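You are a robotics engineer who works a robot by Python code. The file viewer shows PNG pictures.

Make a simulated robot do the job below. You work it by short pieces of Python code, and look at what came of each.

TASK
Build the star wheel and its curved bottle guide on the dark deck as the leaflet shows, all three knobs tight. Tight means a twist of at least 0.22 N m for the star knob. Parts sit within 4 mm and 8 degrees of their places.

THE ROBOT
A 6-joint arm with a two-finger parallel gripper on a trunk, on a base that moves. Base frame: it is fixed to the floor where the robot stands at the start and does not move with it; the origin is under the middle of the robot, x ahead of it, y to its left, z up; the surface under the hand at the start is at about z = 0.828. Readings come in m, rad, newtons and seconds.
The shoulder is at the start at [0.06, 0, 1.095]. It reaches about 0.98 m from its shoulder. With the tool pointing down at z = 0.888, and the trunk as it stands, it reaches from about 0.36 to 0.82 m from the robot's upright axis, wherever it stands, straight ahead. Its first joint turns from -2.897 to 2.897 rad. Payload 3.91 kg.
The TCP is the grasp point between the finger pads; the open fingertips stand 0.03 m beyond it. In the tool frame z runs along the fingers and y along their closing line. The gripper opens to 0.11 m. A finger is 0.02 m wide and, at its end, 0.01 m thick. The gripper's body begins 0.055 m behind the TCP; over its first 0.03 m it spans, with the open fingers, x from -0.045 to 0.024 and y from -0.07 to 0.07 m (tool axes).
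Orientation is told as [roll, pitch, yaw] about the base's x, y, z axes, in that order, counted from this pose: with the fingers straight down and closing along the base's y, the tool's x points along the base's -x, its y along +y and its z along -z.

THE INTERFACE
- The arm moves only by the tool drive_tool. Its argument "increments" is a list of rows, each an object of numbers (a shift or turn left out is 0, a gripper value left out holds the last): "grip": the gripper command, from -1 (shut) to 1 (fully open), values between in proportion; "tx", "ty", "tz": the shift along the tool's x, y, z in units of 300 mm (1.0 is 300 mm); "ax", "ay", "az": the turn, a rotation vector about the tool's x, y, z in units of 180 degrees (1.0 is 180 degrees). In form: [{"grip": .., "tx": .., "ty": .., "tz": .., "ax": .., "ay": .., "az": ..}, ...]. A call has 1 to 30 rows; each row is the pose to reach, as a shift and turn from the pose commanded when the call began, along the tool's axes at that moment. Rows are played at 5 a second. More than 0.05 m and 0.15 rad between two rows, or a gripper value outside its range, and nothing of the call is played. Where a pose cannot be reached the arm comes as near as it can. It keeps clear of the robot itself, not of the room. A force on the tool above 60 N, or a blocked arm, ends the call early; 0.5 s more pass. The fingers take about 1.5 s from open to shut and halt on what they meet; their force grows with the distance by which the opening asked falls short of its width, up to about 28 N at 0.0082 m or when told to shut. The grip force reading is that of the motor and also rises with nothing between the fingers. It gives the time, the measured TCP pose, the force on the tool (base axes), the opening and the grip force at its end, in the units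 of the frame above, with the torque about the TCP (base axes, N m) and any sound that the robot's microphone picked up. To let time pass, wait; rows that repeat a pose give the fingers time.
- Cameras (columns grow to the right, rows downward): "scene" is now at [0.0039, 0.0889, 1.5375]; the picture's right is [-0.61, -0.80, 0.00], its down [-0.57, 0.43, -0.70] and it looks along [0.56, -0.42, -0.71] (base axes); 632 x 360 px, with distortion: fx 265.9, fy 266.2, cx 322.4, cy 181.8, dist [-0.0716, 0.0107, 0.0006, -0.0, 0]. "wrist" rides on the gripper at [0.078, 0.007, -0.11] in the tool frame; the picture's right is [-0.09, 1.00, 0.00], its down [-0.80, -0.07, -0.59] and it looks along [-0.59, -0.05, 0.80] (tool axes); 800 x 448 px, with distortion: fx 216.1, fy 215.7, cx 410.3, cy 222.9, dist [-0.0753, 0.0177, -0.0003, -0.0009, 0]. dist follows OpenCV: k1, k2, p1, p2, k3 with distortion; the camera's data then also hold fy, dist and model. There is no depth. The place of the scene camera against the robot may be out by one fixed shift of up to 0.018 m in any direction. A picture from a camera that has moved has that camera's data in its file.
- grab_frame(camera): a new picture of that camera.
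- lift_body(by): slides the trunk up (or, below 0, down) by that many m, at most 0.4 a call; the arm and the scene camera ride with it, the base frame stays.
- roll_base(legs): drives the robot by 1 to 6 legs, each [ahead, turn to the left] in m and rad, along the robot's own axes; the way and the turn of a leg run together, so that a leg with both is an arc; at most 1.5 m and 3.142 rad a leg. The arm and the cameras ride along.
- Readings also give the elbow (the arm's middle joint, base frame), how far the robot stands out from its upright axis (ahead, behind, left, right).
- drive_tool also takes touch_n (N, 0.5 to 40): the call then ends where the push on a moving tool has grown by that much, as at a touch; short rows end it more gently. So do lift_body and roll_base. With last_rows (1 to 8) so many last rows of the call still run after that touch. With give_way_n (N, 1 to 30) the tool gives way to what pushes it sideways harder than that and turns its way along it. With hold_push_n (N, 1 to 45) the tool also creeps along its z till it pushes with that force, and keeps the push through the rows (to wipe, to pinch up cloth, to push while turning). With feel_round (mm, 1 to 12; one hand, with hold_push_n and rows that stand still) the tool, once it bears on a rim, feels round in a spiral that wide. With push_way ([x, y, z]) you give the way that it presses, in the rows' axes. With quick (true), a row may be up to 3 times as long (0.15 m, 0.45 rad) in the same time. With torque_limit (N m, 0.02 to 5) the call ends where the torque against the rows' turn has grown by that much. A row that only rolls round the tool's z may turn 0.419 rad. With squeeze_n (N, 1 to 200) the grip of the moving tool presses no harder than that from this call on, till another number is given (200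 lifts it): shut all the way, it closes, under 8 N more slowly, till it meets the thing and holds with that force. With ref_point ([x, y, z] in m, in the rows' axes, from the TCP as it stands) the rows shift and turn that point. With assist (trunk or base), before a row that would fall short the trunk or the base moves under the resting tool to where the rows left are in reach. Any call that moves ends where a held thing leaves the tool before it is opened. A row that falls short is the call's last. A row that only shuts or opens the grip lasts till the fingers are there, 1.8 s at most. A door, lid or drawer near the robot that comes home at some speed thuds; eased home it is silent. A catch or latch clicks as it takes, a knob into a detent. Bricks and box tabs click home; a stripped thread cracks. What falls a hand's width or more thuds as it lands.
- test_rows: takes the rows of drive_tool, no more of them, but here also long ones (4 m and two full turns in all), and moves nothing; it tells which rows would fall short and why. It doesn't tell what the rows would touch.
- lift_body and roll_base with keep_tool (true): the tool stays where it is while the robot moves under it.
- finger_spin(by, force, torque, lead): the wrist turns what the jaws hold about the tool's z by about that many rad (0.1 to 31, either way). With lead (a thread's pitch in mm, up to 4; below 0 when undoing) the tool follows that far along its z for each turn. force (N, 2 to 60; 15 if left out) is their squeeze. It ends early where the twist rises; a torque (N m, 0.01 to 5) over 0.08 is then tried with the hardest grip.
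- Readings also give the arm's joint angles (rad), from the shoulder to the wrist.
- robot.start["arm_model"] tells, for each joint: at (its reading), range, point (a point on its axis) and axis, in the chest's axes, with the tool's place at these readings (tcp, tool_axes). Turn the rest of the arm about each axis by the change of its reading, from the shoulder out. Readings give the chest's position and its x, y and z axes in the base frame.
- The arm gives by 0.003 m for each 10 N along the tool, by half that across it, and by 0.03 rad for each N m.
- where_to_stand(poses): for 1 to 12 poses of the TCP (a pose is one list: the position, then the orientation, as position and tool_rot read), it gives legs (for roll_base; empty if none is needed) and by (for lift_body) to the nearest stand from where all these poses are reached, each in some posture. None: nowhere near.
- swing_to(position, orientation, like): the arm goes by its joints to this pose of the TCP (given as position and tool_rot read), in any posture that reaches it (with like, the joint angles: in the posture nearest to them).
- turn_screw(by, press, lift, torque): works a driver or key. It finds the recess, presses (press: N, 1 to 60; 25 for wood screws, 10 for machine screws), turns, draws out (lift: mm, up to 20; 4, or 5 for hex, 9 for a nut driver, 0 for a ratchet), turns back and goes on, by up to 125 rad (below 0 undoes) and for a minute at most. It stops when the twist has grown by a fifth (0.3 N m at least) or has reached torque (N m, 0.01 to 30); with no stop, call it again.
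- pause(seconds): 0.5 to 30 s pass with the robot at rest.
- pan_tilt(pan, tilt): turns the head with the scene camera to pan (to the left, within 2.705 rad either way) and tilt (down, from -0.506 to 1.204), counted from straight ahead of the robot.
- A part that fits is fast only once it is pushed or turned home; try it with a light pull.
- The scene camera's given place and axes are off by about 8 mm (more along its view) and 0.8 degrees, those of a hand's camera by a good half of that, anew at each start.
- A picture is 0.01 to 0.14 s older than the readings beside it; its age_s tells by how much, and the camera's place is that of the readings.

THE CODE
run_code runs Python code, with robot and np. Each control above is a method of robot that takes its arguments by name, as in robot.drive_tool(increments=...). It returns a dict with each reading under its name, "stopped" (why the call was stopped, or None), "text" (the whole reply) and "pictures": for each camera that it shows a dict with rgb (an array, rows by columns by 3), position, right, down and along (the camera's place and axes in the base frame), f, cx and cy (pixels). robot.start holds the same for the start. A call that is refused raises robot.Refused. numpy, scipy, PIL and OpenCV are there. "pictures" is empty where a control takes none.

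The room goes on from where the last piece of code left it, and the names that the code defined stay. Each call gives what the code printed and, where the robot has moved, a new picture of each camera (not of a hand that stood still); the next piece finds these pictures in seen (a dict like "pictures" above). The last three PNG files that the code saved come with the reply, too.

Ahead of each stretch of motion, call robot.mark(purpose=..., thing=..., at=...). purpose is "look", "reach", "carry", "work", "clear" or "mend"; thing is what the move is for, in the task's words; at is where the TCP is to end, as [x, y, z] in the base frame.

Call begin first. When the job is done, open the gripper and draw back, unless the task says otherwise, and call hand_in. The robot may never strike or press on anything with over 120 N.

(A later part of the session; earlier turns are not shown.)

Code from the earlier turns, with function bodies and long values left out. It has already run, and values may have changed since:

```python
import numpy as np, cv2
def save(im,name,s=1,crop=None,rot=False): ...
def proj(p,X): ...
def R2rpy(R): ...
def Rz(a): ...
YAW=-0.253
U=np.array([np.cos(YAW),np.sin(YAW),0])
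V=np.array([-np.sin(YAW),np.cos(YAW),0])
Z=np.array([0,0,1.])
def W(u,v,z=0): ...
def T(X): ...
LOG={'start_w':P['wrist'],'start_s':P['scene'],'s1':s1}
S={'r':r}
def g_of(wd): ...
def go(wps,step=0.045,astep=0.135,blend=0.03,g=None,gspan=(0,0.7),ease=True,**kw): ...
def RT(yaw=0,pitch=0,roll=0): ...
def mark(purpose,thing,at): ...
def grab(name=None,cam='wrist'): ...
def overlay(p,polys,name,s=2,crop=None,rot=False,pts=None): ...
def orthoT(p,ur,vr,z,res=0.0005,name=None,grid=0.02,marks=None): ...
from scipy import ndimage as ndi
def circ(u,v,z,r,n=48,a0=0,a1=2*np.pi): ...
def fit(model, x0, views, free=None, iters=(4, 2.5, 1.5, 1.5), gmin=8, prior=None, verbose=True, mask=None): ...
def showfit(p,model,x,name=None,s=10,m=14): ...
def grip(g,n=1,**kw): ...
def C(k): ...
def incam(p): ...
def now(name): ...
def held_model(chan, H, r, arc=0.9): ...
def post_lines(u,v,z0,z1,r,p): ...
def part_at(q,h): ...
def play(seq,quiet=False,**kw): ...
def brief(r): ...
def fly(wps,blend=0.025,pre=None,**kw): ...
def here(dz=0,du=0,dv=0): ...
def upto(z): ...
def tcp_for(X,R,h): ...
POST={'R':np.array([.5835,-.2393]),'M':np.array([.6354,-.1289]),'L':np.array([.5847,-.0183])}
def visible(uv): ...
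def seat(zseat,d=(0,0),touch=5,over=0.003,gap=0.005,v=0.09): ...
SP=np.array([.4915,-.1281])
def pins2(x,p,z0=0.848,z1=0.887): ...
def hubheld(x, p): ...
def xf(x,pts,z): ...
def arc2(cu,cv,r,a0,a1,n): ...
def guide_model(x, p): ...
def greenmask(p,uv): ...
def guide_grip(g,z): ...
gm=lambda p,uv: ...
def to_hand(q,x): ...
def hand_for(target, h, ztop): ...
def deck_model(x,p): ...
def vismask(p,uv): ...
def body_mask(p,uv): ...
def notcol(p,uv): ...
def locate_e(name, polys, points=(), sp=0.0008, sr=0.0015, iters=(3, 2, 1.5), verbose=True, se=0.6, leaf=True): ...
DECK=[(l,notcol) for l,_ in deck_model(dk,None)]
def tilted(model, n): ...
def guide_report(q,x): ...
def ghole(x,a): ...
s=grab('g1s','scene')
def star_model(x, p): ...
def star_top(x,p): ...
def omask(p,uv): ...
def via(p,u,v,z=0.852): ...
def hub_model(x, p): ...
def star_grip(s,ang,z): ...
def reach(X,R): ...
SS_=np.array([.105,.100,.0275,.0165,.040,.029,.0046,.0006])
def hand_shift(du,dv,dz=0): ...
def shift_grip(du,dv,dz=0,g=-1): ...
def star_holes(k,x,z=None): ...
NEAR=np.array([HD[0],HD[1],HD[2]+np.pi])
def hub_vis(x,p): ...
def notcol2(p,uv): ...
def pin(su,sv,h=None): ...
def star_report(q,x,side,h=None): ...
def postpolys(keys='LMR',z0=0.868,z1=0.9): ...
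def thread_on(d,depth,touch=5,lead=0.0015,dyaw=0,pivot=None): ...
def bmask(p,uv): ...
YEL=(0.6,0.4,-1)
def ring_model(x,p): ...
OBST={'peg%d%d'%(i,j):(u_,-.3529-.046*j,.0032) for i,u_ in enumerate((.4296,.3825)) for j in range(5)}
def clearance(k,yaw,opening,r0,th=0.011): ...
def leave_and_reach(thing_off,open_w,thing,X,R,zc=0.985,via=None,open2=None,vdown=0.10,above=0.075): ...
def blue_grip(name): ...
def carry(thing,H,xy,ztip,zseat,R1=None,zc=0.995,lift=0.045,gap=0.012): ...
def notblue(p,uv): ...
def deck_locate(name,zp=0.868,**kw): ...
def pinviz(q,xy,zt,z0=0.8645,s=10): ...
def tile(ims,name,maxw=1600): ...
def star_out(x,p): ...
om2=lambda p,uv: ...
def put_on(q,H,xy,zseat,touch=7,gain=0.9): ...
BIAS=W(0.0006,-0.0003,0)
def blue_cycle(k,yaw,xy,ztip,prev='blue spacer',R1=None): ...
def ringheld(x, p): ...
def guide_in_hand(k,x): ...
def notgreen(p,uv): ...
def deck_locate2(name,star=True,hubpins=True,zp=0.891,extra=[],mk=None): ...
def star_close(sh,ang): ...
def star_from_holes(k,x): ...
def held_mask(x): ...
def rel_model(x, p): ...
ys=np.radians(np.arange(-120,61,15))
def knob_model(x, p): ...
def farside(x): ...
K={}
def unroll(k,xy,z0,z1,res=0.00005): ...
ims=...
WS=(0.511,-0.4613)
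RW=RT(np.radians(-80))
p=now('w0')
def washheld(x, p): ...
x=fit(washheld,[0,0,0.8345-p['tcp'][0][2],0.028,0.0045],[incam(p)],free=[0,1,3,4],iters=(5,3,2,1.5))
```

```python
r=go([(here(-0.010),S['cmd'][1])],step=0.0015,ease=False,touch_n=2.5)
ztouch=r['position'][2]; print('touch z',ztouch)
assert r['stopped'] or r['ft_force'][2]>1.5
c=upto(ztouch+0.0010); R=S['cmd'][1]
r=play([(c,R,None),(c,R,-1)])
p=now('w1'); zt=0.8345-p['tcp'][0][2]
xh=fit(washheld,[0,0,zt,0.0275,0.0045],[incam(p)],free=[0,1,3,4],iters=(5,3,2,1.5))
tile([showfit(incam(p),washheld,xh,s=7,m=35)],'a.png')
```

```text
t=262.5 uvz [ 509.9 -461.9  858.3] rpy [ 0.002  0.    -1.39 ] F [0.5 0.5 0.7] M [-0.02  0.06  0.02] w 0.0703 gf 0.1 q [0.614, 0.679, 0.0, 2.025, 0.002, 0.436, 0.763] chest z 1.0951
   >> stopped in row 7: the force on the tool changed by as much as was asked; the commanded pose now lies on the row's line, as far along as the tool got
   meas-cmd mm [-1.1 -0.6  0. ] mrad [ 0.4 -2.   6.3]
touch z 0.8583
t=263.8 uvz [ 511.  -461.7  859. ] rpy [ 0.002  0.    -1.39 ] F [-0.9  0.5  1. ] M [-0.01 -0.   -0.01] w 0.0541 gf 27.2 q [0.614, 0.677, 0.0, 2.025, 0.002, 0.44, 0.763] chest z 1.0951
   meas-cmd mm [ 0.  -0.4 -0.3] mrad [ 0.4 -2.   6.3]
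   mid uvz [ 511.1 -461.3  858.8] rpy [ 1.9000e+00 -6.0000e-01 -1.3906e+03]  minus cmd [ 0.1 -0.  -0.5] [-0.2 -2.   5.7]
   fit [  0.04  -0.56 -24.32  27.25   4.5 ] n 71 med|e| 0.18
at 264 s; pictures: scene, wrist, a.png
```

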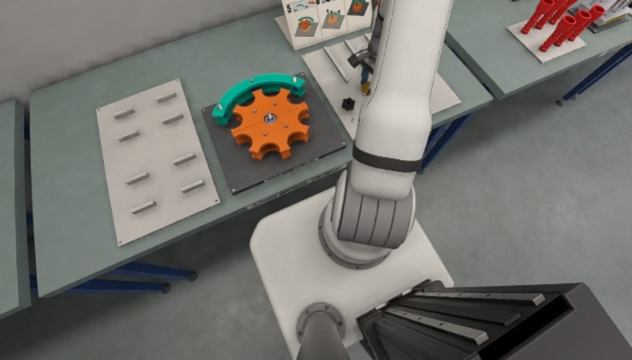

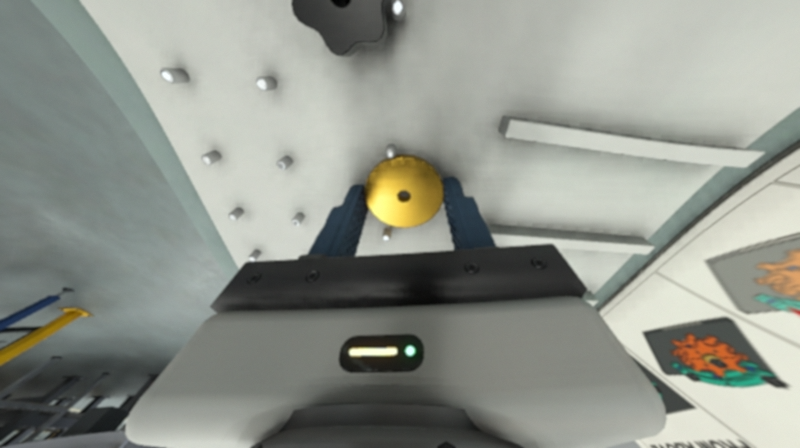

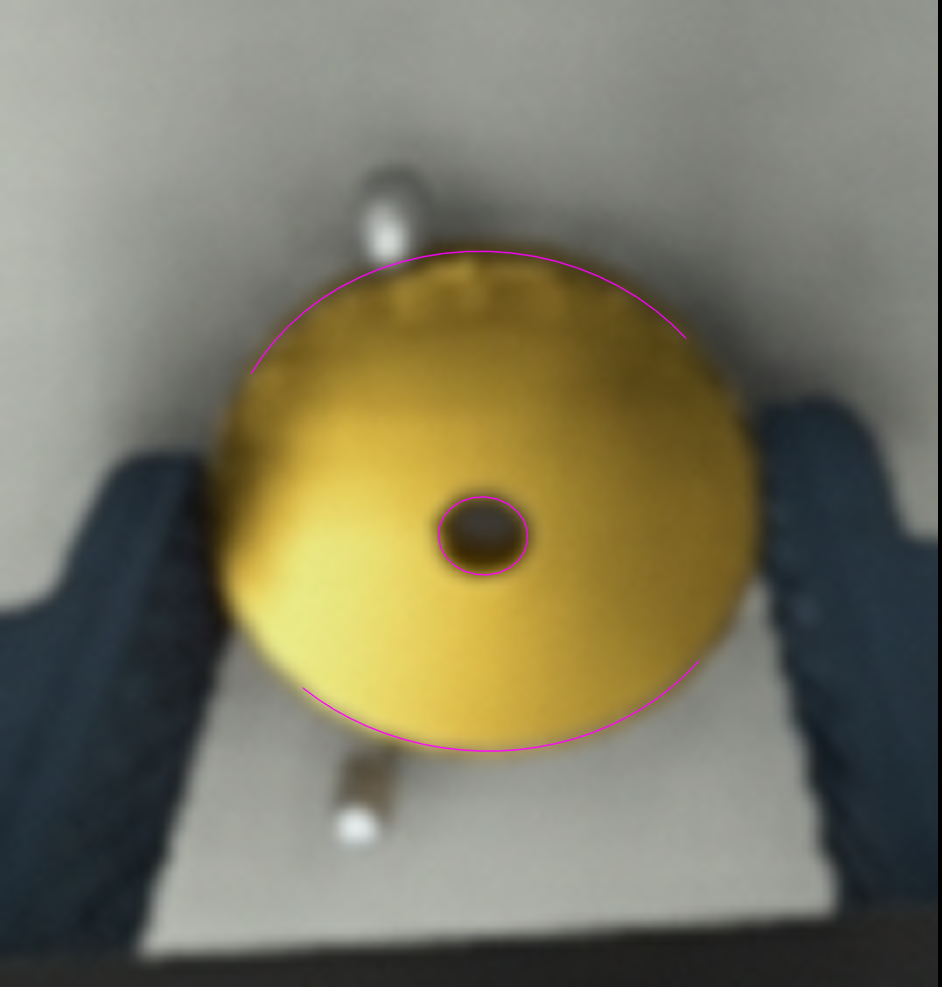

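```python
H=(xh[0],xh[1],-0.0306); OBST.pop('wash'); LMC={}
Rc=S['cmd'][1]; R1=RT(0); goal=tcp_for(W(*SP,0.9242+0.012),R1,H)+BIAS
mark('carry','washer',tcp_for(W(*SP,0.8997),R1,H))
r=fly([(upto(0.885),Rc,0.07),(upto(0.93),Rc),(W(0.50,-0.33,1.0),RT(-0.85)),(goal+0.035*Z,R1),(goal,R1,0.07)])
p=now('w2')
x2=fit(washheld,xh,[incam(p)],free=[0,1,3,4]); 
def top_locate(name,extra=[],mk=None):
    p=C(name); m0=mk or (lambda p,uv:np.ones(len(uv),bool)); mm=lambda p,uv: body_mask(p,uv)&m0(p,uv)
    polys=[(l,lambda p,uv:notcol(p,uv)&m0(p,uv)) for l,_ in DECK]+extra
    polys+=[(circ(*pin(su,sv),0.9045,0.0032,14),mm) for su in(1,-1) for sv in(1,-1)]
    polys+=[(l,lambda p,uv:omask(p,uv)&m0(p,uv)) for l in TOPL]
    q=locate_e(name,polys,[],verbose=False)
    print('   located',np.round(T(q['tcp'][0])*1000,1),'rpy',np.round(R2rpy(Rz(-YAW)@q['tcp'][1])*1000,1)); return q
def disc_mask(h,r):
    def mk(p,uv):
        key='_d%d'%(r*1e4)
        if key not in p:
            m=np.zeros(p['rgb'].shape[:2],np.uint8); qq=incam(p)
            pts=np.concatenate([proj(qq,circ(h[0],h[1],z,r,30)) for z in h[2:]]); cv2.fillConvexPoly(m,cv2.convexHull(pts.astype(np.int32)),1); p[key]=cv2.dilate(m,np.ones((7,7),np.uint8))
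        uu=np.nan_to_num(np.clip(uv,-1e4,1e4)); u=np.clip(np.round(uu).astype(int),0,[799,447]); return p[key][u[:,1],u[:,0]]==0
    return mk
TOPL=[]; dm=disc_mask((0,0,-0.024,-0.031),0.028)
q=top_locate('w2',mk=dm,extra=[(l,notgreen) for k in 'LR' for l in post_lines(*POST[k],0.903,0.914,0.0039,p)])
H=((H[0]+x2[0])/2,(H[1]+x2[1])/2,H[2]); print('bottom',np.round(part_at(q,H)*1000,1),np.round(part_at(p,H)*1000,1),SP)
tN=fit(star_out,[*NEAR,.8997,*SS_],[q],free=[0,1,2],mask=lambda p,uv:omask(p,uv)&dm(p,uv),gmin=12)
tile([showfit(incam(p),washheld,x2,s=6,m=25),overlay(q,[circ(*pin(su,sv),0.9045,0.0032,14) for su in(1,-1) for sv in(1,-1)]+[l for l,_ in star_out(tN,q)],None,3,(270,0,540,250))],'a.png')
```

```text
rows 18
t=267.9 uvz [ 492.1 -127.8  966.9] rpy [-0.001  0.003  0.004] F [-0.3  0.5 -1.6] M [-0.01 -0.04  0.03] w 0.0541 gf 28.2 q [-0.169, 0.274, 0.0, 2.323, 0.002, 0.546, 0.154] chest z 1.0951
   meas-cmd mm [-0.   0.   0.1] mrad [-1.  3.  4.]
   mid uvz [ 492.3 -127.8  966.8] rpy [-1.1  1.6  2.4]  minus cmd [0.2 0.  0. ] [-1.1  1.6  2.4]
   fit [ -0.33  -0.5  -24.32  27.09   4.28] n 20 med|e| 0.10
   located [ 492.3 -127.3  967.8] rpy [0.5 3.7 1.3]
bottom [ 492.1 -127.8  937.2] [ 492.1 -128.4  936.2] [ 0.4915 -0.1281]
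   fit [ 4.91510e+02 -1.27960e+02  3.13612e+03  8.99700e+02  1.05000e+02
  1.00000e+02  2.75000e+01  1.65000e+01  4.00000e+01  2.90000e+01
  4.60000e+00  6.00000e-01] n 142 med|e| 0.38
at 268 s; pictures: scene, wrist, a.png
```

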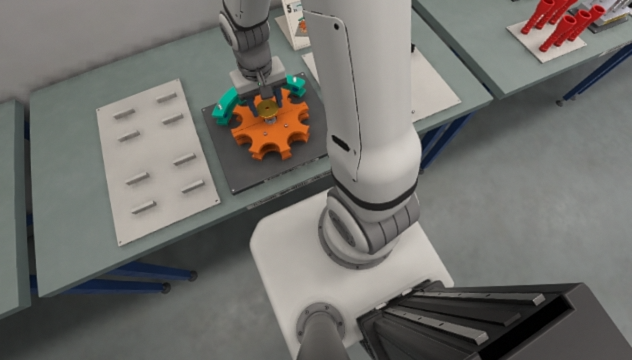

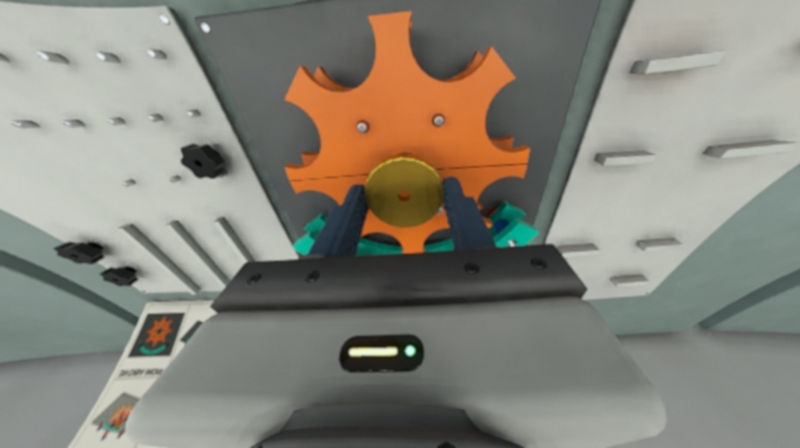

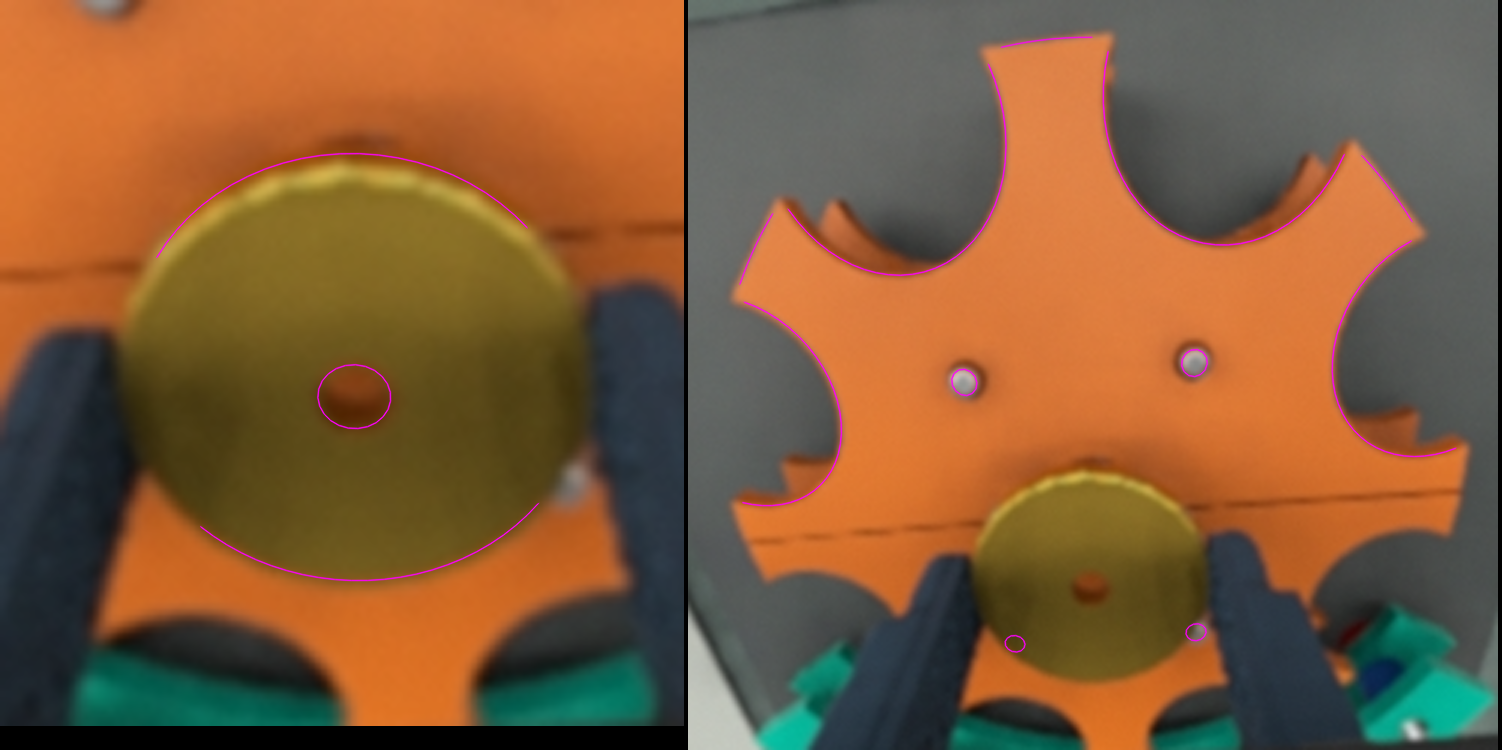

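```python
print(brief(S['r']) if False else '')
print(q.keys() if hasattr(q,'keys') else type(q), H)
ok=put_on(q,H,SP,0.8997,touch=6)
print(ok)
```

```text
dict_keys(['position', 'right', 'down', 'along', 'f', 'cx', 'cy', 'fy', 'dist', 'model', 'age_s', 'rgb', 'tool', 'rd', 'tcp', 'key', '_l', '_o', '_f', '_d280']) (np.float64(-0.00014298802506047654), np.float64(-0.0005280435823103234), -0.0306)
   correction [-0.5 -0.2] depth 41.0
t=270.1 uvz [ 490.7 -127.5  935.2] rpy [0.001 0.005 0.004] F [-0.8  0.6  0.6] M [-0.04  0.02  0.01] w 0.0512 gf 28.0 q [-0.166, 0.351, 0.0, 2.342, 0.003, 0.452, 0.148] chest z 1.0952
   >> stopped in row 9: the force on the tool changed by as much as was asked; the commanded pose now lies on the row's line, as far along as the tool got
   meas-cmd mm [-0.8  0.6 -0.1] mrad [1. 5. 4.]
   bottom z 904.6 NOT SEATED
False
at 270 s; pictures: scene, wrist
```

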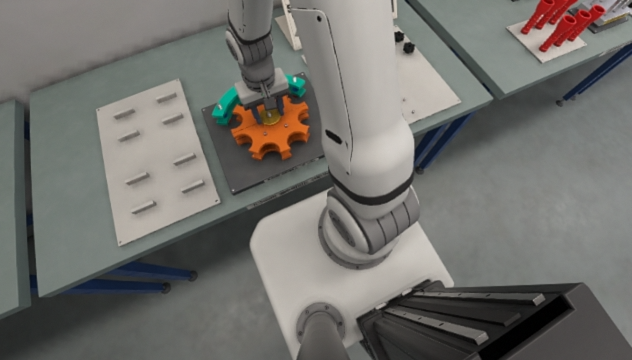

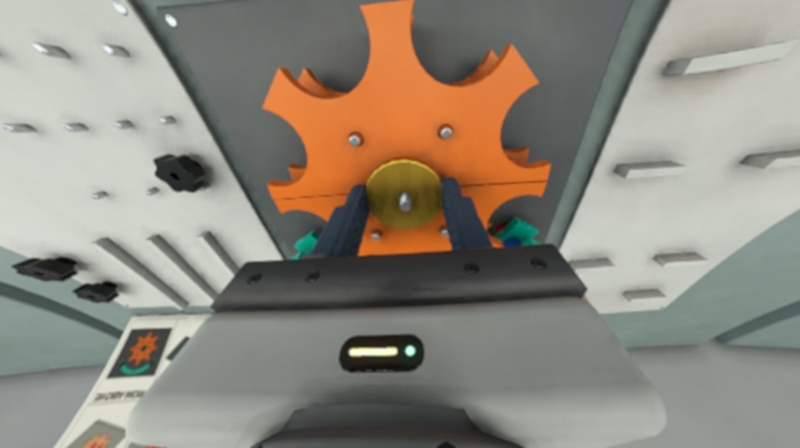

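```python
p=now('w3')
save(p['rgb'],'w3',scale=6,crop=(330,130,490,270))
save(q['rgb'],'w2',scale=6,crop=(330,130,490,270))
s=grab('w3s','scene')
save(s['rgb'],'w3s',scale=8,crop=(220,70,330,170))
print(S['r']['text'])
```

```text
mid uvz [ 490.8 -127.6  934.9] rpy [0.7 4.1 2.8]  minus cmd [-0.7  0.4 -0.5] [0.7 4.1 2.8]
Traceback (most recent call last):
  File "code98", line 2, in <module>
    save(p['rgb'],'w3',scale=6,crop=(330,130,490,270))
    ~~~~^^^^^^^^^^^^^^^^^^^^^^^^^^^^^^^^^^^^^^^^^^^^^^
TypeError: save() got an unexpected keyword argument 'scale'
at 270 s; pictures: none, as the robot has not moved
```

```python
import inspect
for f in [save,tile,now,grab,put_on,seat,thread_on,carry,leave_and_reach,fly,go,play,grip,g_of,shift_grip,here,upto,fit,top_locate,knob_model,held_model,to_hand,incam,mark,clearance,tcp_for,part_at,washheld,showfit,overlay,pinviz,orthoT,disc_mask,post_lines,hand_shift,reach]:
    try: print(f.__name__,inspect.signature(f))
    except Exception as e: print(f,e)
print(S['r']['text'])
```

```text
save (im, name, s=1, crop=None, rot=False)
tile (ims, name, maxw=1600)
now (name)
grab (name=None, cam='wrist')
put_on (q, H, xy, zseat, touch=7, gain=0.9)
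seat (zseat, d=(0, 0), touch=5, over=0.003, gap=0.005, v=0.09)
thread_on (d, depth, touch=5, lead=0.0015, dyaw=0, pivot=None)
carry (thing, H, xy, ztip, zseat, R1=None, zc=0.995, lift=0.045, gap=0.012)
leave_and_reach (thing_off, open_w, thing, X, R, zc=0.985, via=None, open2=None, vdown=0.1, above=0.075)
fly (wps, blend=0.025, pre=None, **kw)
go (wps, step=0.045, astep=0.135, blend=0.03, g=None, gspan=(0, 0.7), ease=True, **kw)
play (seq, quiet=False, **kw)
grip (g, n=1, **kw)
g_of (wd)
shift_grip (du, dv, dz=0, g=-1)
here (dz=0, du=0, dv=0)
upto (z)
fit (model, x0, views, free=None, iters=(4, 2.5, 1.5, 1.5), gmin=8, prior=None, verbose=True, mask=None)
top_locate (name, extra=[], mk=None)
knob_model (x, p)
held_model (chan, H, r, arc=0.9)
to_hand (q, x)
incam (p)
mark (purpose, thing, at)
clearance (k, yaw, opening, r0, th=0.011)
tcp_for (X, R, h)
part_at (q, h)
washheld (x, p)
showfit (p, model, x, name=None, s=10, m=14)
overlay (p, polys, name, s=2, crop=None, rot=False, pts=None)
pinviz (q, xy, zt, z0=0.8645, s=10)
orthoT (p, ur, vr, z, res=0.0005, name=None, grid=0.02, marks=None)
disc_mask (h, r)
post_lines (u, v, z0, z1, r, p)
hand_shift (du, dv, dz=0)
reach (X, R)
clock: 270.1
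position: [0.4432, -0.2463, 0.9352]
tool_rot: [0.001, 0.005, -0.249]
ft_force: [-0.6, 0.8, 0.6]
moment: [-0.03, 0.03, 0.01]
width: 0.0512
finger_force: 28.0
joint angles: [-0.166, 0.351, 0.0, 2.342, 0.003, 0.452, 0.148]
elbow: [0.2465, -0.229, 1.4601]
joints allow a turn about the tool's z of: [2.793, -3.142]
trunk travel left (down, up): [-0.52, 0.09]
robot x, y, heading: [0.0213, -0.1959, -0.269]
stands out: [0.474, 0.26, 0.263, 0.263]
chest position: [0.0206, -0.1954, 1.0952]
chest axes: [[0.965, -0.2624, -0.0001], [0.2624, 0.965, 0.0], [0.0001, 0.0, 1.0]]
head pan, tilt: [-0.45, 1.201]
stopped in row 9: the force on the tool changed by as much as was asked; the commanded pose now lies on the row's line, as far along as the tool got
at 270 s; pictures: none, as the robot has not moved
```

```python
save(p['rgb'],'w3',6,(330,130,490,270))
save(q['rgb'],'w2',6,(330,130,490,270))
s=grab('w3s','scene')
save(s['rgb'],'w3s',8,(220,70,330,170))
```

```text
Traceback (most recent call last):
  File "code100", line 1, in <module>
    save(p['rgb'],'w3',6,(330,130,490,270))
    ~~~~^^^^^^^^^^^^^^^^^^^^^^^^^^^^^^^^^^^
  File "code1", line 13, in save
    Image.fromarray(np.ascontiguousarray(im)).save(name)
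    ~~~~~~~~~~~~~~~~~~~~~~~~~~~~~~~~~~~~~~~~~~~~~~^^^^^^
ValueError: unknown file extension:
at 270 s; pictures: none, as the robot has not moved
```

```python
save(p['rgb'],'w3.png',6,(330,130,490,270))
save(q['rgb'],'w2.png',6,(330,130,490,270))
s=grab('w3s','scene')
save(s['rgb'],'w3s.png',8,(220,70,330,170))
```

```text
at 270 s; pictures: w3.png, w2.png, w3s.png
```

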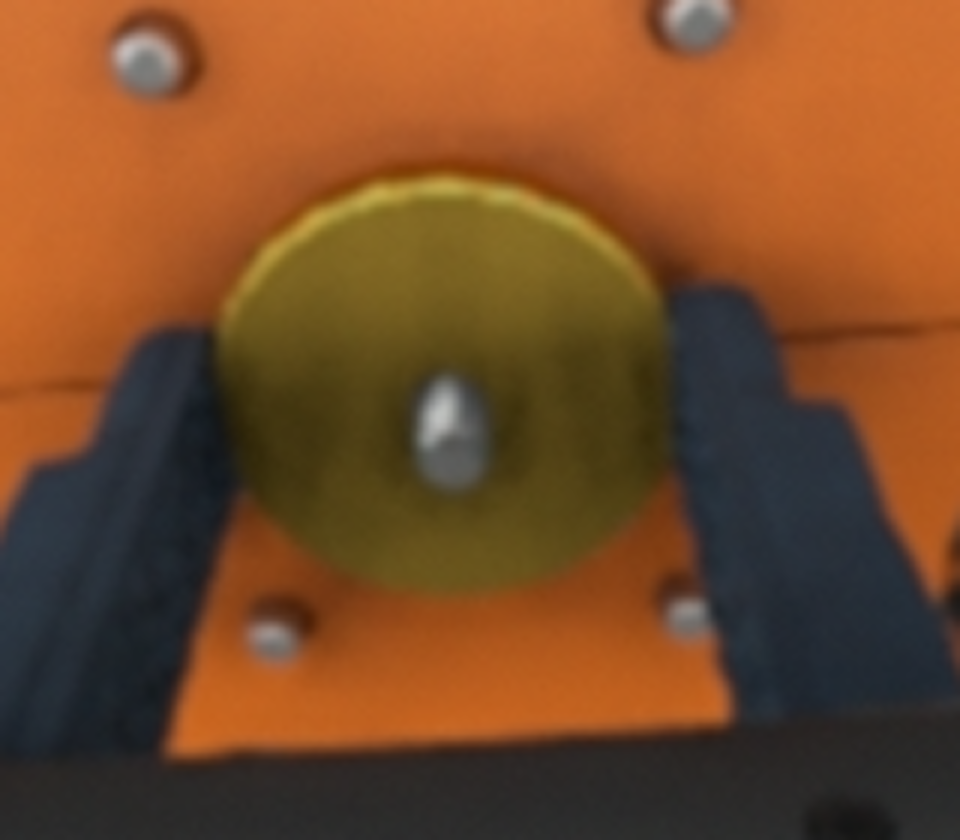

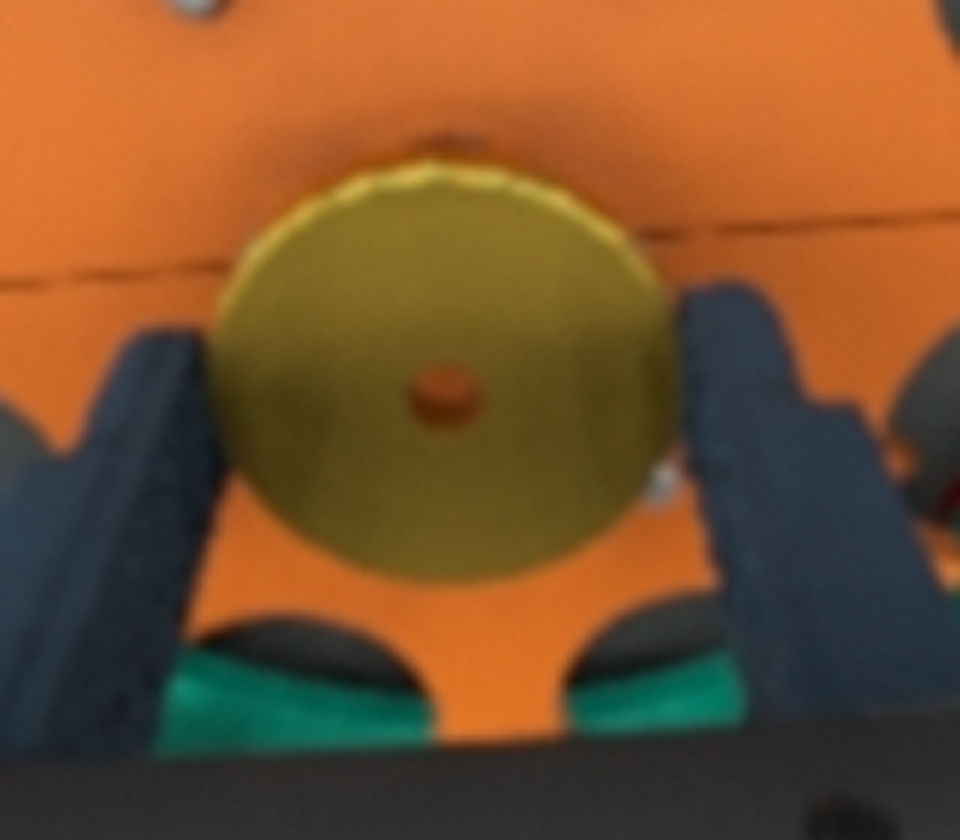

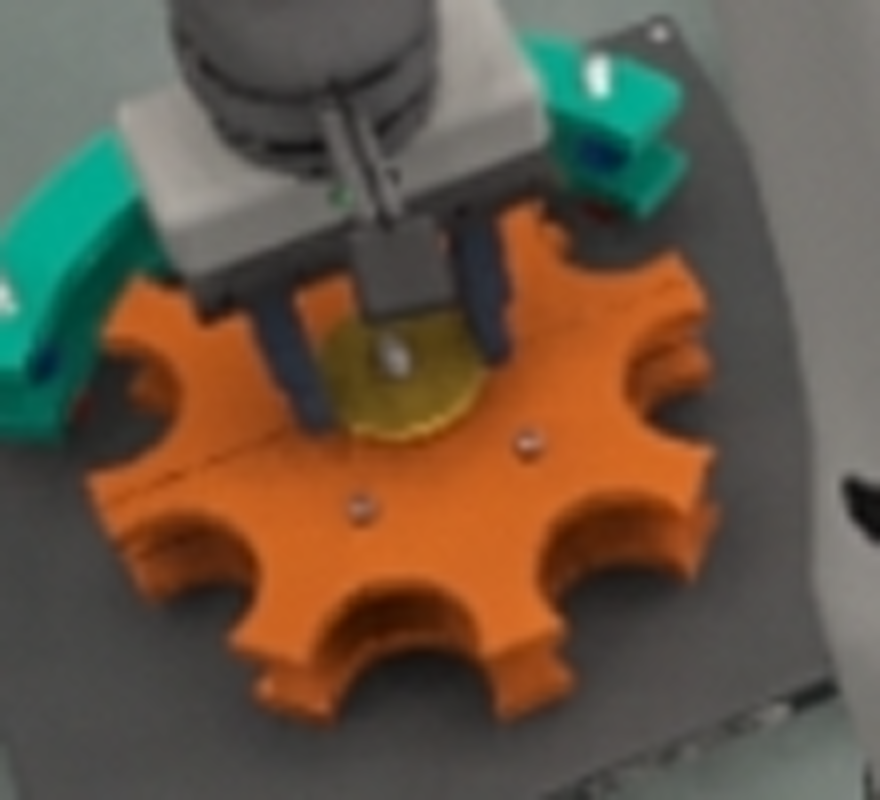

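```python
import dis
print(list(LOG.keys())[-20:])
def circT(u,v,z,r,n=48,a0=0,a1=2*np.pi,tilt=(0,0)):
    a=np.linspace(a0,a1,n+1)
    return np.array([W(u+r*np.cos(t),v+r*np.sin(t),z+tilt[0]*r*np.cos(t)+tilt[1]*r*np.sin(t)) for t in a])
try:
    q3=top_locate('w3',[],disc_mask((SP[0],SP[1],0.90,0.925),0.034))
except Exception as e:
    import traceback; traceback.print_exc()
print(washheld([0,0,0.9,0.028,0.9][:5],q)[0][:1] if False else '')
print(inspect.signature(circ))
m=washheld(np.array([0.0,0,0.9,0.028,0.9]),q); print(type(m),len(m),[ (type(a),getattr(a,'shape',None)) for a in m[0]])
```

```text
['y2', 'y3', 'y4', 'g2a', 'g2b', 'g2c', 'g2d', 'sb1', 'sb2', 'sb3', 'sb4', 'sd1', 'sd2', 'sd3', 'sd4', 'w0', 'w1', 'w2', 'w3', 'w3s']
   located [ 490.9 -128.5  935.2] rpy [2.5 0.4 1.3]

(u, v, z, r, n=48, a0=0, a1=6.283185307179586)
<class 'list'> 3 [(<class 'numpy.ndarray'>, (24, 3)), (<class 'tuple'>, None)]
at 270 s; pictures: none, as the robot has not moved
```

```python
def wm(x,p):
    u,v,z,r,ta,tb=x
    def cc(zz,a0,a1,n=30):
        a=np.linspace(a0,a1,n)
        return np.array([W(u+r*np.cos(t),v+r*np.sin(t),zz+ta*r*np.cos(t)+tb*r*np.sin(t)) for t in a])
    return [(cc(z,-1.0,1.0),YEL),(cc(z-0.0063,np.pi-1.15,np.pi+1.15),YEL)]
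for nm,qq,z0 in (('w2',q,0.9433),('w3',q3,0.911)):
    for r in (0.027,0.0275,0.028):
        x=fit(wm,np.array([SP[0],SP[1],z0,r,0,0]),[qq],free=[0,1,2],verbose=False)
        x=x[0] if isinstance(x,tuple) else x
        print(nm,r,np.round(np.array(x)*1000,1), 'tcp',np.round(T(qq['tcp'])*1000,1))
showfit(q3,wm,x,'f.png')
save(C('w0')['rgb'],'w0.png',2)
```

```text
Traceback (most recent call last):
  File "code104", line 11, in <module>
    print(nm,r,np.round(np.array(x)*1000,1), 'tcp',np.round(T(qq['tcp'])*1000,1))
                                                            ~^^^^^^^^^^^
  File "code5", line 5, in T
    def T(X): X=np.asarray(X,float); return np.stack([X@U,X@V,X[...,2]],-1)
                ~~~~~~~~~~^^^^^^^^^
ValueError: setting an array element with a sequence. The requested array has an inhomogeneous shape after 2 dimensions. The detected shape was (2, 3) + inhomogeneous part.
at 270 s; pictures: none, as the robot has not moved
```

```python
for nm,qq,z0 in (('w2',q,0.9433),('w3',q3,0.911)):
    for r in (0.027,0.0275,0.028):
        x=fit(wm,np.array([SP[0],SP[1],z0,r,0,0]),[qq],free=[0,1,2],verbose=False)
        x=x[0] if isinstance(x,tuple) else x
        print(nm,r,np.round(np.array(x)*1000,1), 'tcp',np.round(T(qq['tcp'][0])*1000,1))
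showfit(q3,wm,x,'f.png')
save(C('w0')['rgb'],'w0.png',2)
save(C('sd4')['rgb'],'sd4.png',2)
```

```text
w2 0.027 [ 491.8 -128.6  943.4   27.     0.     0. ] tcp [ 492.3 -127.3  967.8]
w2 0.0275 [ 492.1 -128.7  943.9   27.5    0.     0. ] tcp [ 492.3 -127.3  967.8]
w2 0.028 [ 493.4 -128.9  941.6   28.     0.     0. ] tcp [ 492.3 -127.3  967.8]
w3 0.027 [ 8.7855640e+05  1.7775370e+05 -2.0389656e+06  2.7000000e+01
  0.0000000e+00  0.0000000e+00] tcp [ 490.9 -128.5  935.2]
w3 0.0275 [ 7.6537540e+05  1.5499100e+05 -1.7750575e+06  2.7500000e+01
  0.0000000e+00  0.0000000e+00] tcp [ 490.9 -128.5  935.2]
w3 0.028 [ 7.1310830e+05  1.4454580e+05 -1.6526903e+06  2.8000000e+01
  0.0000000e+00  0.0000000e+00] tcp [ 490.9 -128.5  935.2]
at 270 s; pictures: f.png, w0.png, sd4.png
```

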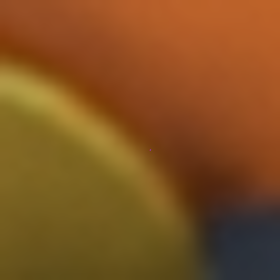

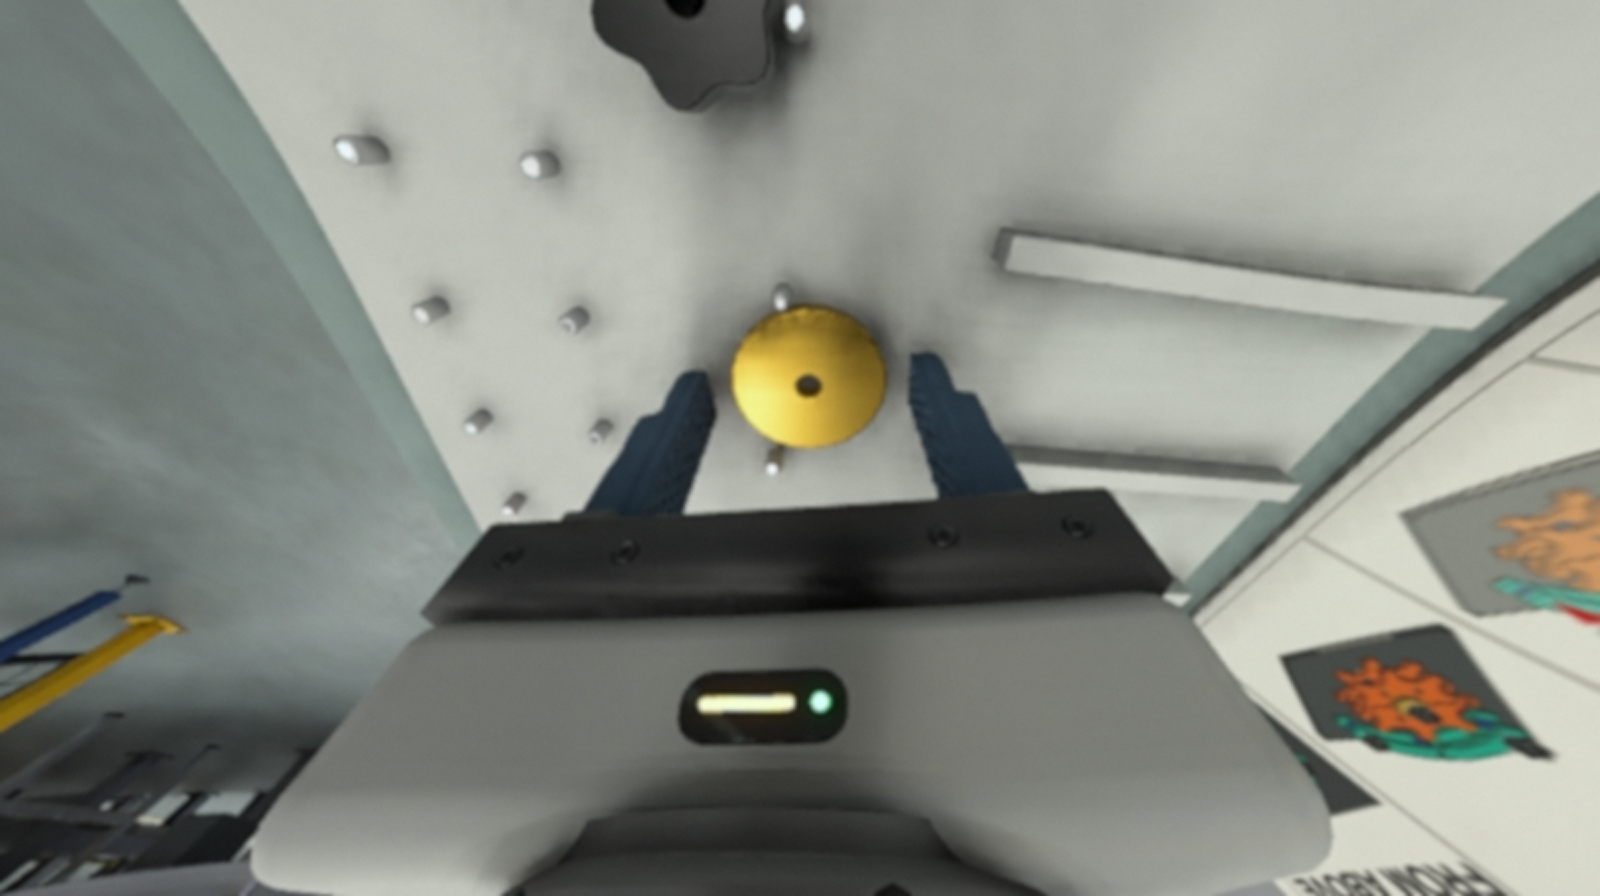

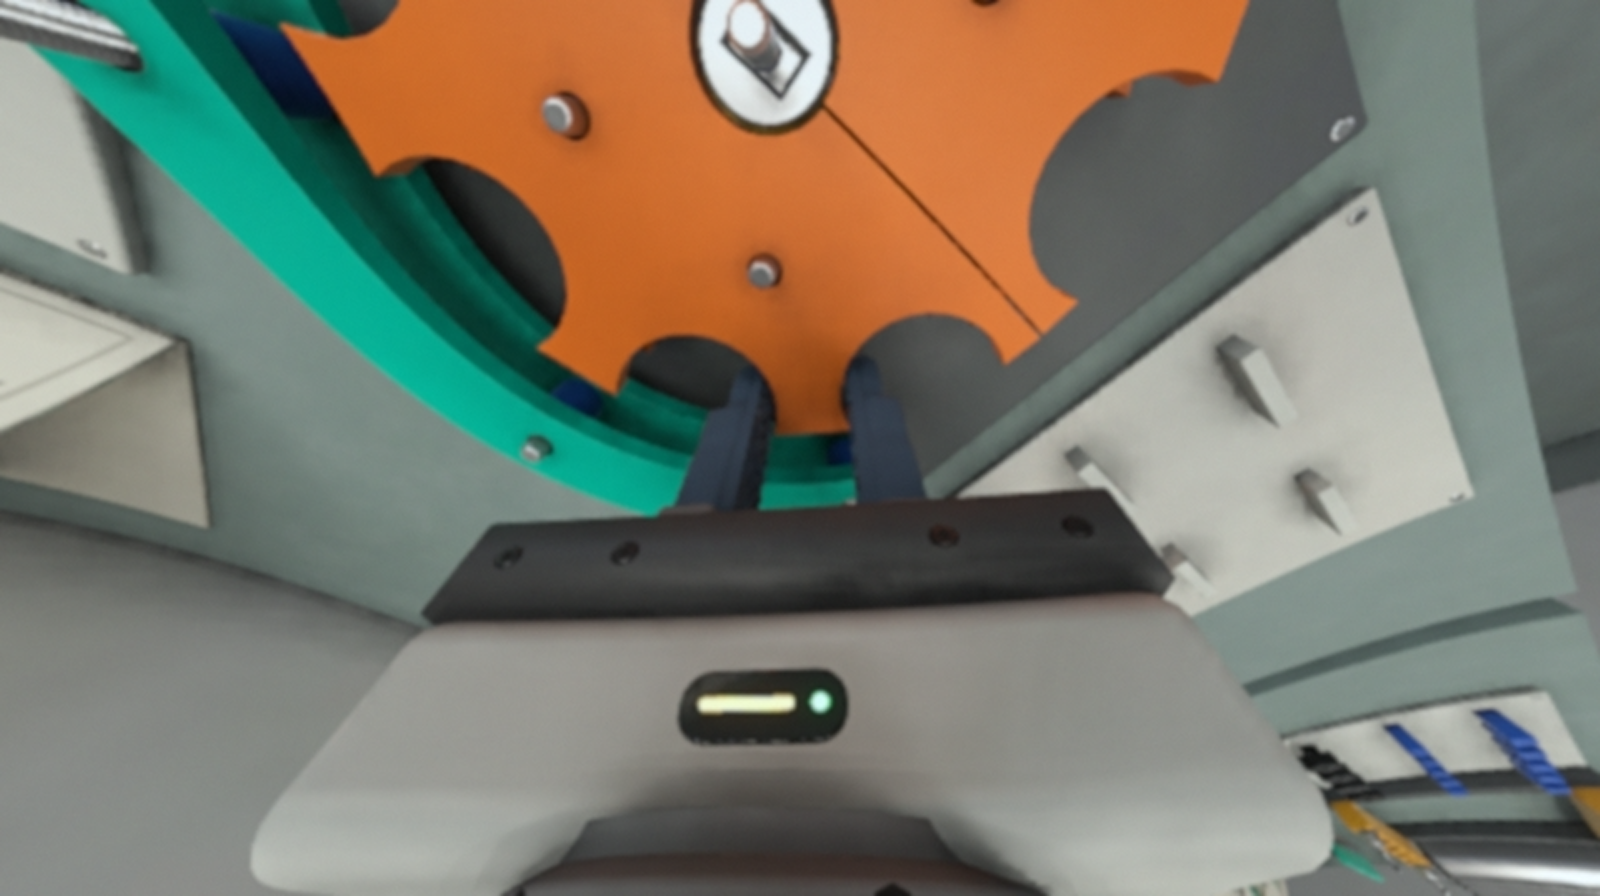

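```python
def proj_(p,X):
    X=np.atleast_2d(X)-p['position']
    xc=X@p['right'];yc=X@p['down'];zc=X@p['along']
    x=xc/zc;y=yc/zc;r2=x*x+y*y
    k1,k2,p1,p2,k3=p['dist'][:5]
    f=1+k1*r2+k2*r2**2+k3*r2**3
    xd=x*f+2*p1*x*y+p2*(r2+2*x*x); yd=y*f+p1*(r2+2*y*y)+2*p2*x*y
    return np.stack([p['f']*xd+p['cx'],p['fy']*yd+p['cy']],-1)
from PIL import Image,ImageDraw
def ov(p,curves,crop,s=8,name=None):
    im=Image.fromarray(np.ascontiguousarray(p['rgb'])).crop(crop).resize(((crop[2]-crop[0])*s,(crop[3]-crop[1])*s),Image.BICUBIC)
    d=ImageDraw.Draw(im)
    for X,col in curves:
        uv=(proj_(p,X)+0.5-np.array(crop[:2]))*s
        for a in uv: d.ellipse([a[0]-1,a[1]-1,a[0]+1,a[1]+1],fill=col)
    if name: im.save(name)
    return np.array(im)
cr=(355,150,455,240)
a=ov(q3,[(circ(*SP,0.906,0.0272),'red'),(circ(*SP,0.8997,0.0272),'blue'),(circ(*SP,0.9242,0.004,16),'white'),(circ(*SP,0.906,0.004,16),'red')],cr)
b=ov(q3,[(circ(*SP,0.911,0.0272),'red'),(circ(*SP,0.9047,0.0272),'blue'),(circ(*SP,0.9242,0.004,16),'white'),(circ(*SP,0.911,0.004,16),'red')],cr)
Image.fromarray(np.hstack([a,b])).save('ab.png')
ov(q,[(circ(0.4918,-0.1286,0.9434,0.0272),'red'),(circ(0.4918,-0.1286,0.9371,0.0272),'blue')],cr,name='c.png');
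```

```text
at 270 s; pictures: ab.png, c.png
```

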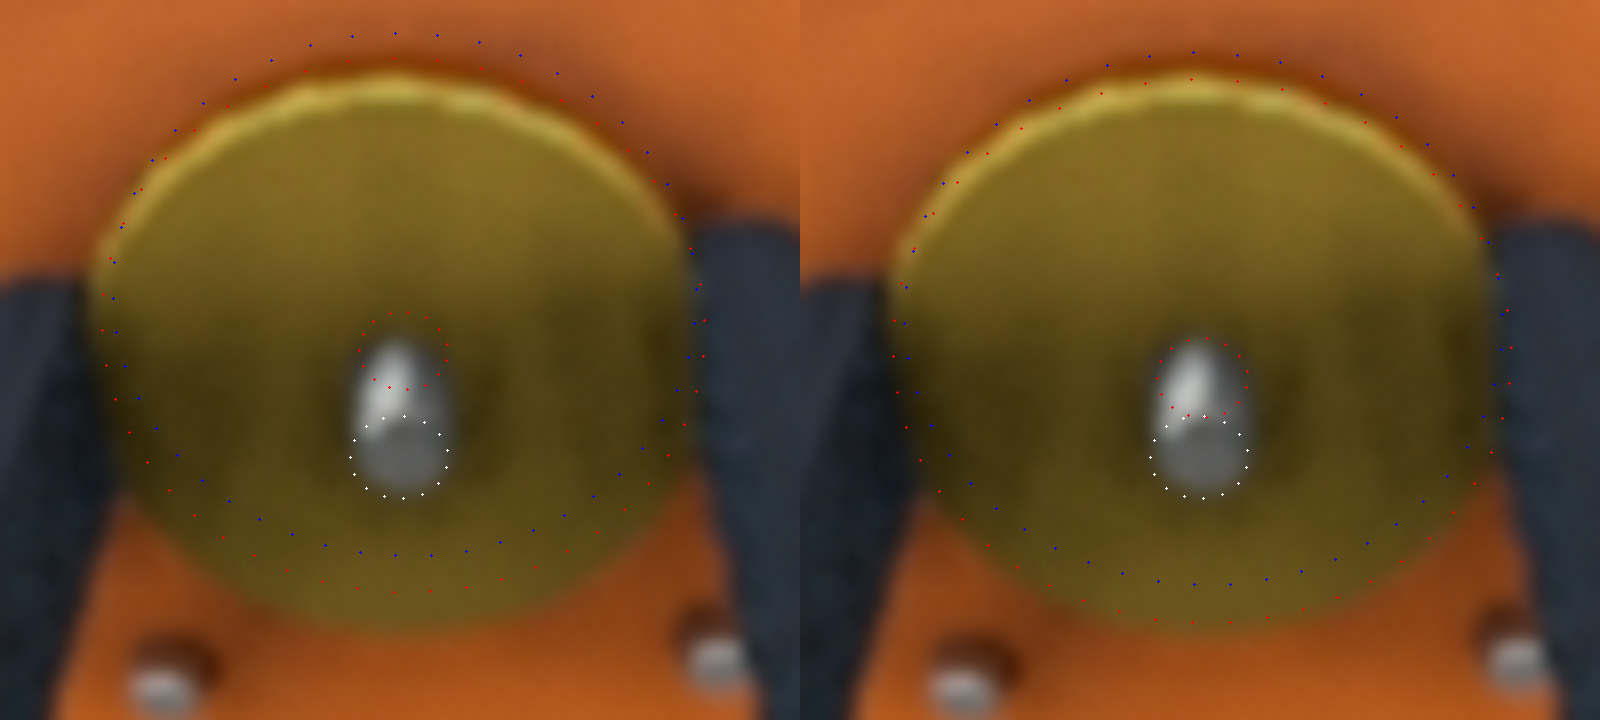

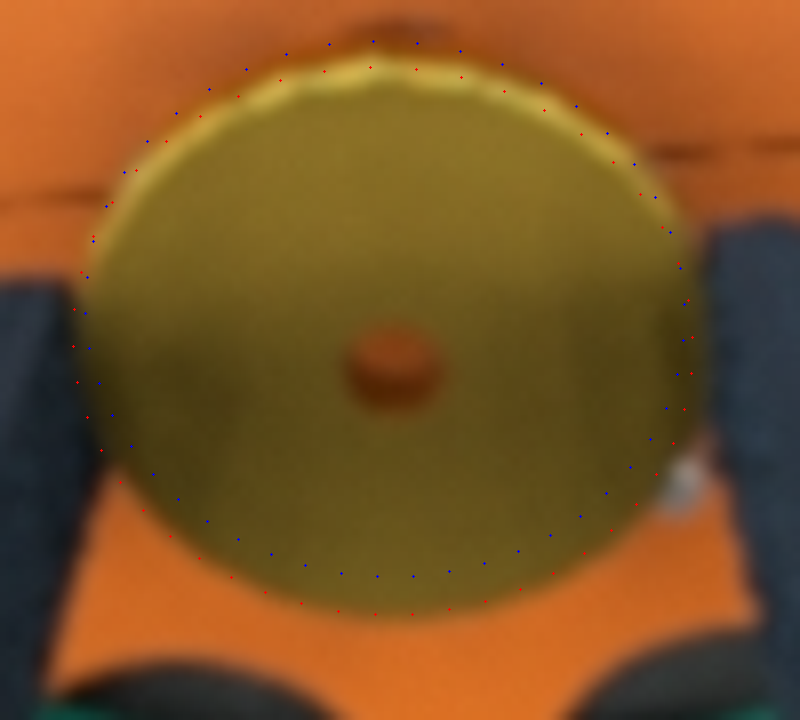

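```python
ims=[]
for nm in ['sb1','sb2','sb3','sb4','sd1','sd2','sd3','sd4','y2','y3','y4','g2a','g2b','g2c','g2d']:
    pp=C(nm)
    c=proj_(pp,W(*SP,0.905))[0]
    zc=(W(*SP,0.905)-pp['position'])@pp['along']
    print(nm,np.round(c),round(zc,3),np.round(T(pp['position'])*1000))
    if zc>0 and -20<c[0]<820 and -20<c[1]<468:
        h=int(216*0.04/zc)
        cr=(int(c[0]-h),int(c[1]-h),int(c[0]+h),int(c[1]+h))
        im=Image.fromarray(np.ascontiguousarray(pp['rgb'])).crop(cr).resize((400,400),Image.BICUBIC)
        ImageDraw.Draw(im).text((5,5),nm,fill='red')
        ims.append(np.array(im))
tile(ims,'t.png')
```

```text
sb1 [7504. 5859.] -0.079 [477. 253. 982.]
sb2 [7869. 5981.] -0.078 [479. 253. 980.]
sb3 [386.  30.] 0.108 [ 470. -122. 1053.]
sb4 [381.  22.] 0.086 [ 471. -123. 1024.]
sd1 [-2607953.  1116357.] -0.028 [691. 235. 981.]
sd2 [-3360385.  1441236.] -0.027 [693. 237. 983.]
sd3 [388.  30.] 0.108 [ 497. -108. 1053.]
sd4 [379.  20.] 0.086 [ 497. -106. 1025.]
y2 [ 6.07696859e+13 -1.31626596e+13] 0.001 [ 462. -646.  973.]
y3 [405. 185.] 0.166 [ 417. -118. 1056.]
y4 [402. 222.] 0.13 [ 416. -117. 1010.]
g2a [1261. 1321.] -0.103 [ 706. -386.  974.]
g2b [1272. 1334.] -0.103 [ 706. -386.  974.]
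g2c [246. 203.] 0.185 [ 633.  -27. 1064.]
g2d [212. 231.] 0.151 [ 633.  -26. 1023.]
at 270 s; pictures: t.png
```

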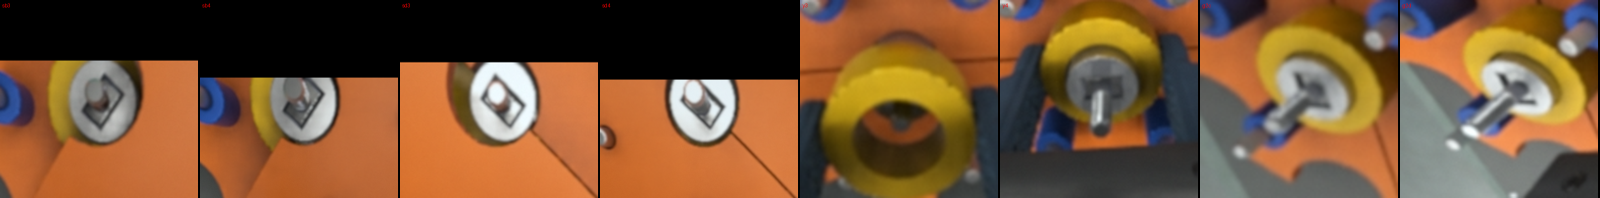

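```python
ims=[]
for nm in ['y4','g2d','sd4','g2c']:
    pp=C(nm)
    c=proj_(pp,W(*SP,0.905))[0]
    zc=(W(*SP,0.905)-pp['position'])@pp['along']
    h=50
    cr=(int(c[0]-h),int(c[1]-h),int(c[0]+h),int(c[1]+h))
    ims.append(ov(pp,[(circ(*SP,0.8997,0.0145),'red'),(circ(*SP,0.906,0.0145),'blue'),(circ(*SP,0.9242,0.004,16),'lime'),(circ(*SP,0.8997,0.004,16),'red'),(circ(*SP,0.906,0.004,16),'blue')],cr,s=8))
Image.fromarray(np.hstack(ims[:2])).save('a.png');Image.fromarray(np.hstack(ims[2:])).save('b.png')
```

```text
Traceback (most recent call last):
  File "code108", line 9, in <module>
    Image.fromarray(np.hstack(ims[:2])).save('a.png');Image.fromarray(np.hstack(ims[2:])).save('b.png')
                                                                      ~~~~~~~~~^^^^^^^^^
ValueError: all the input array dimensions except for the concatenation axis must match exactly, but along dimension 0, the array at index 0 has size 792 and the array at index 1 has size 800
at 270 s; pictures: a.png
```

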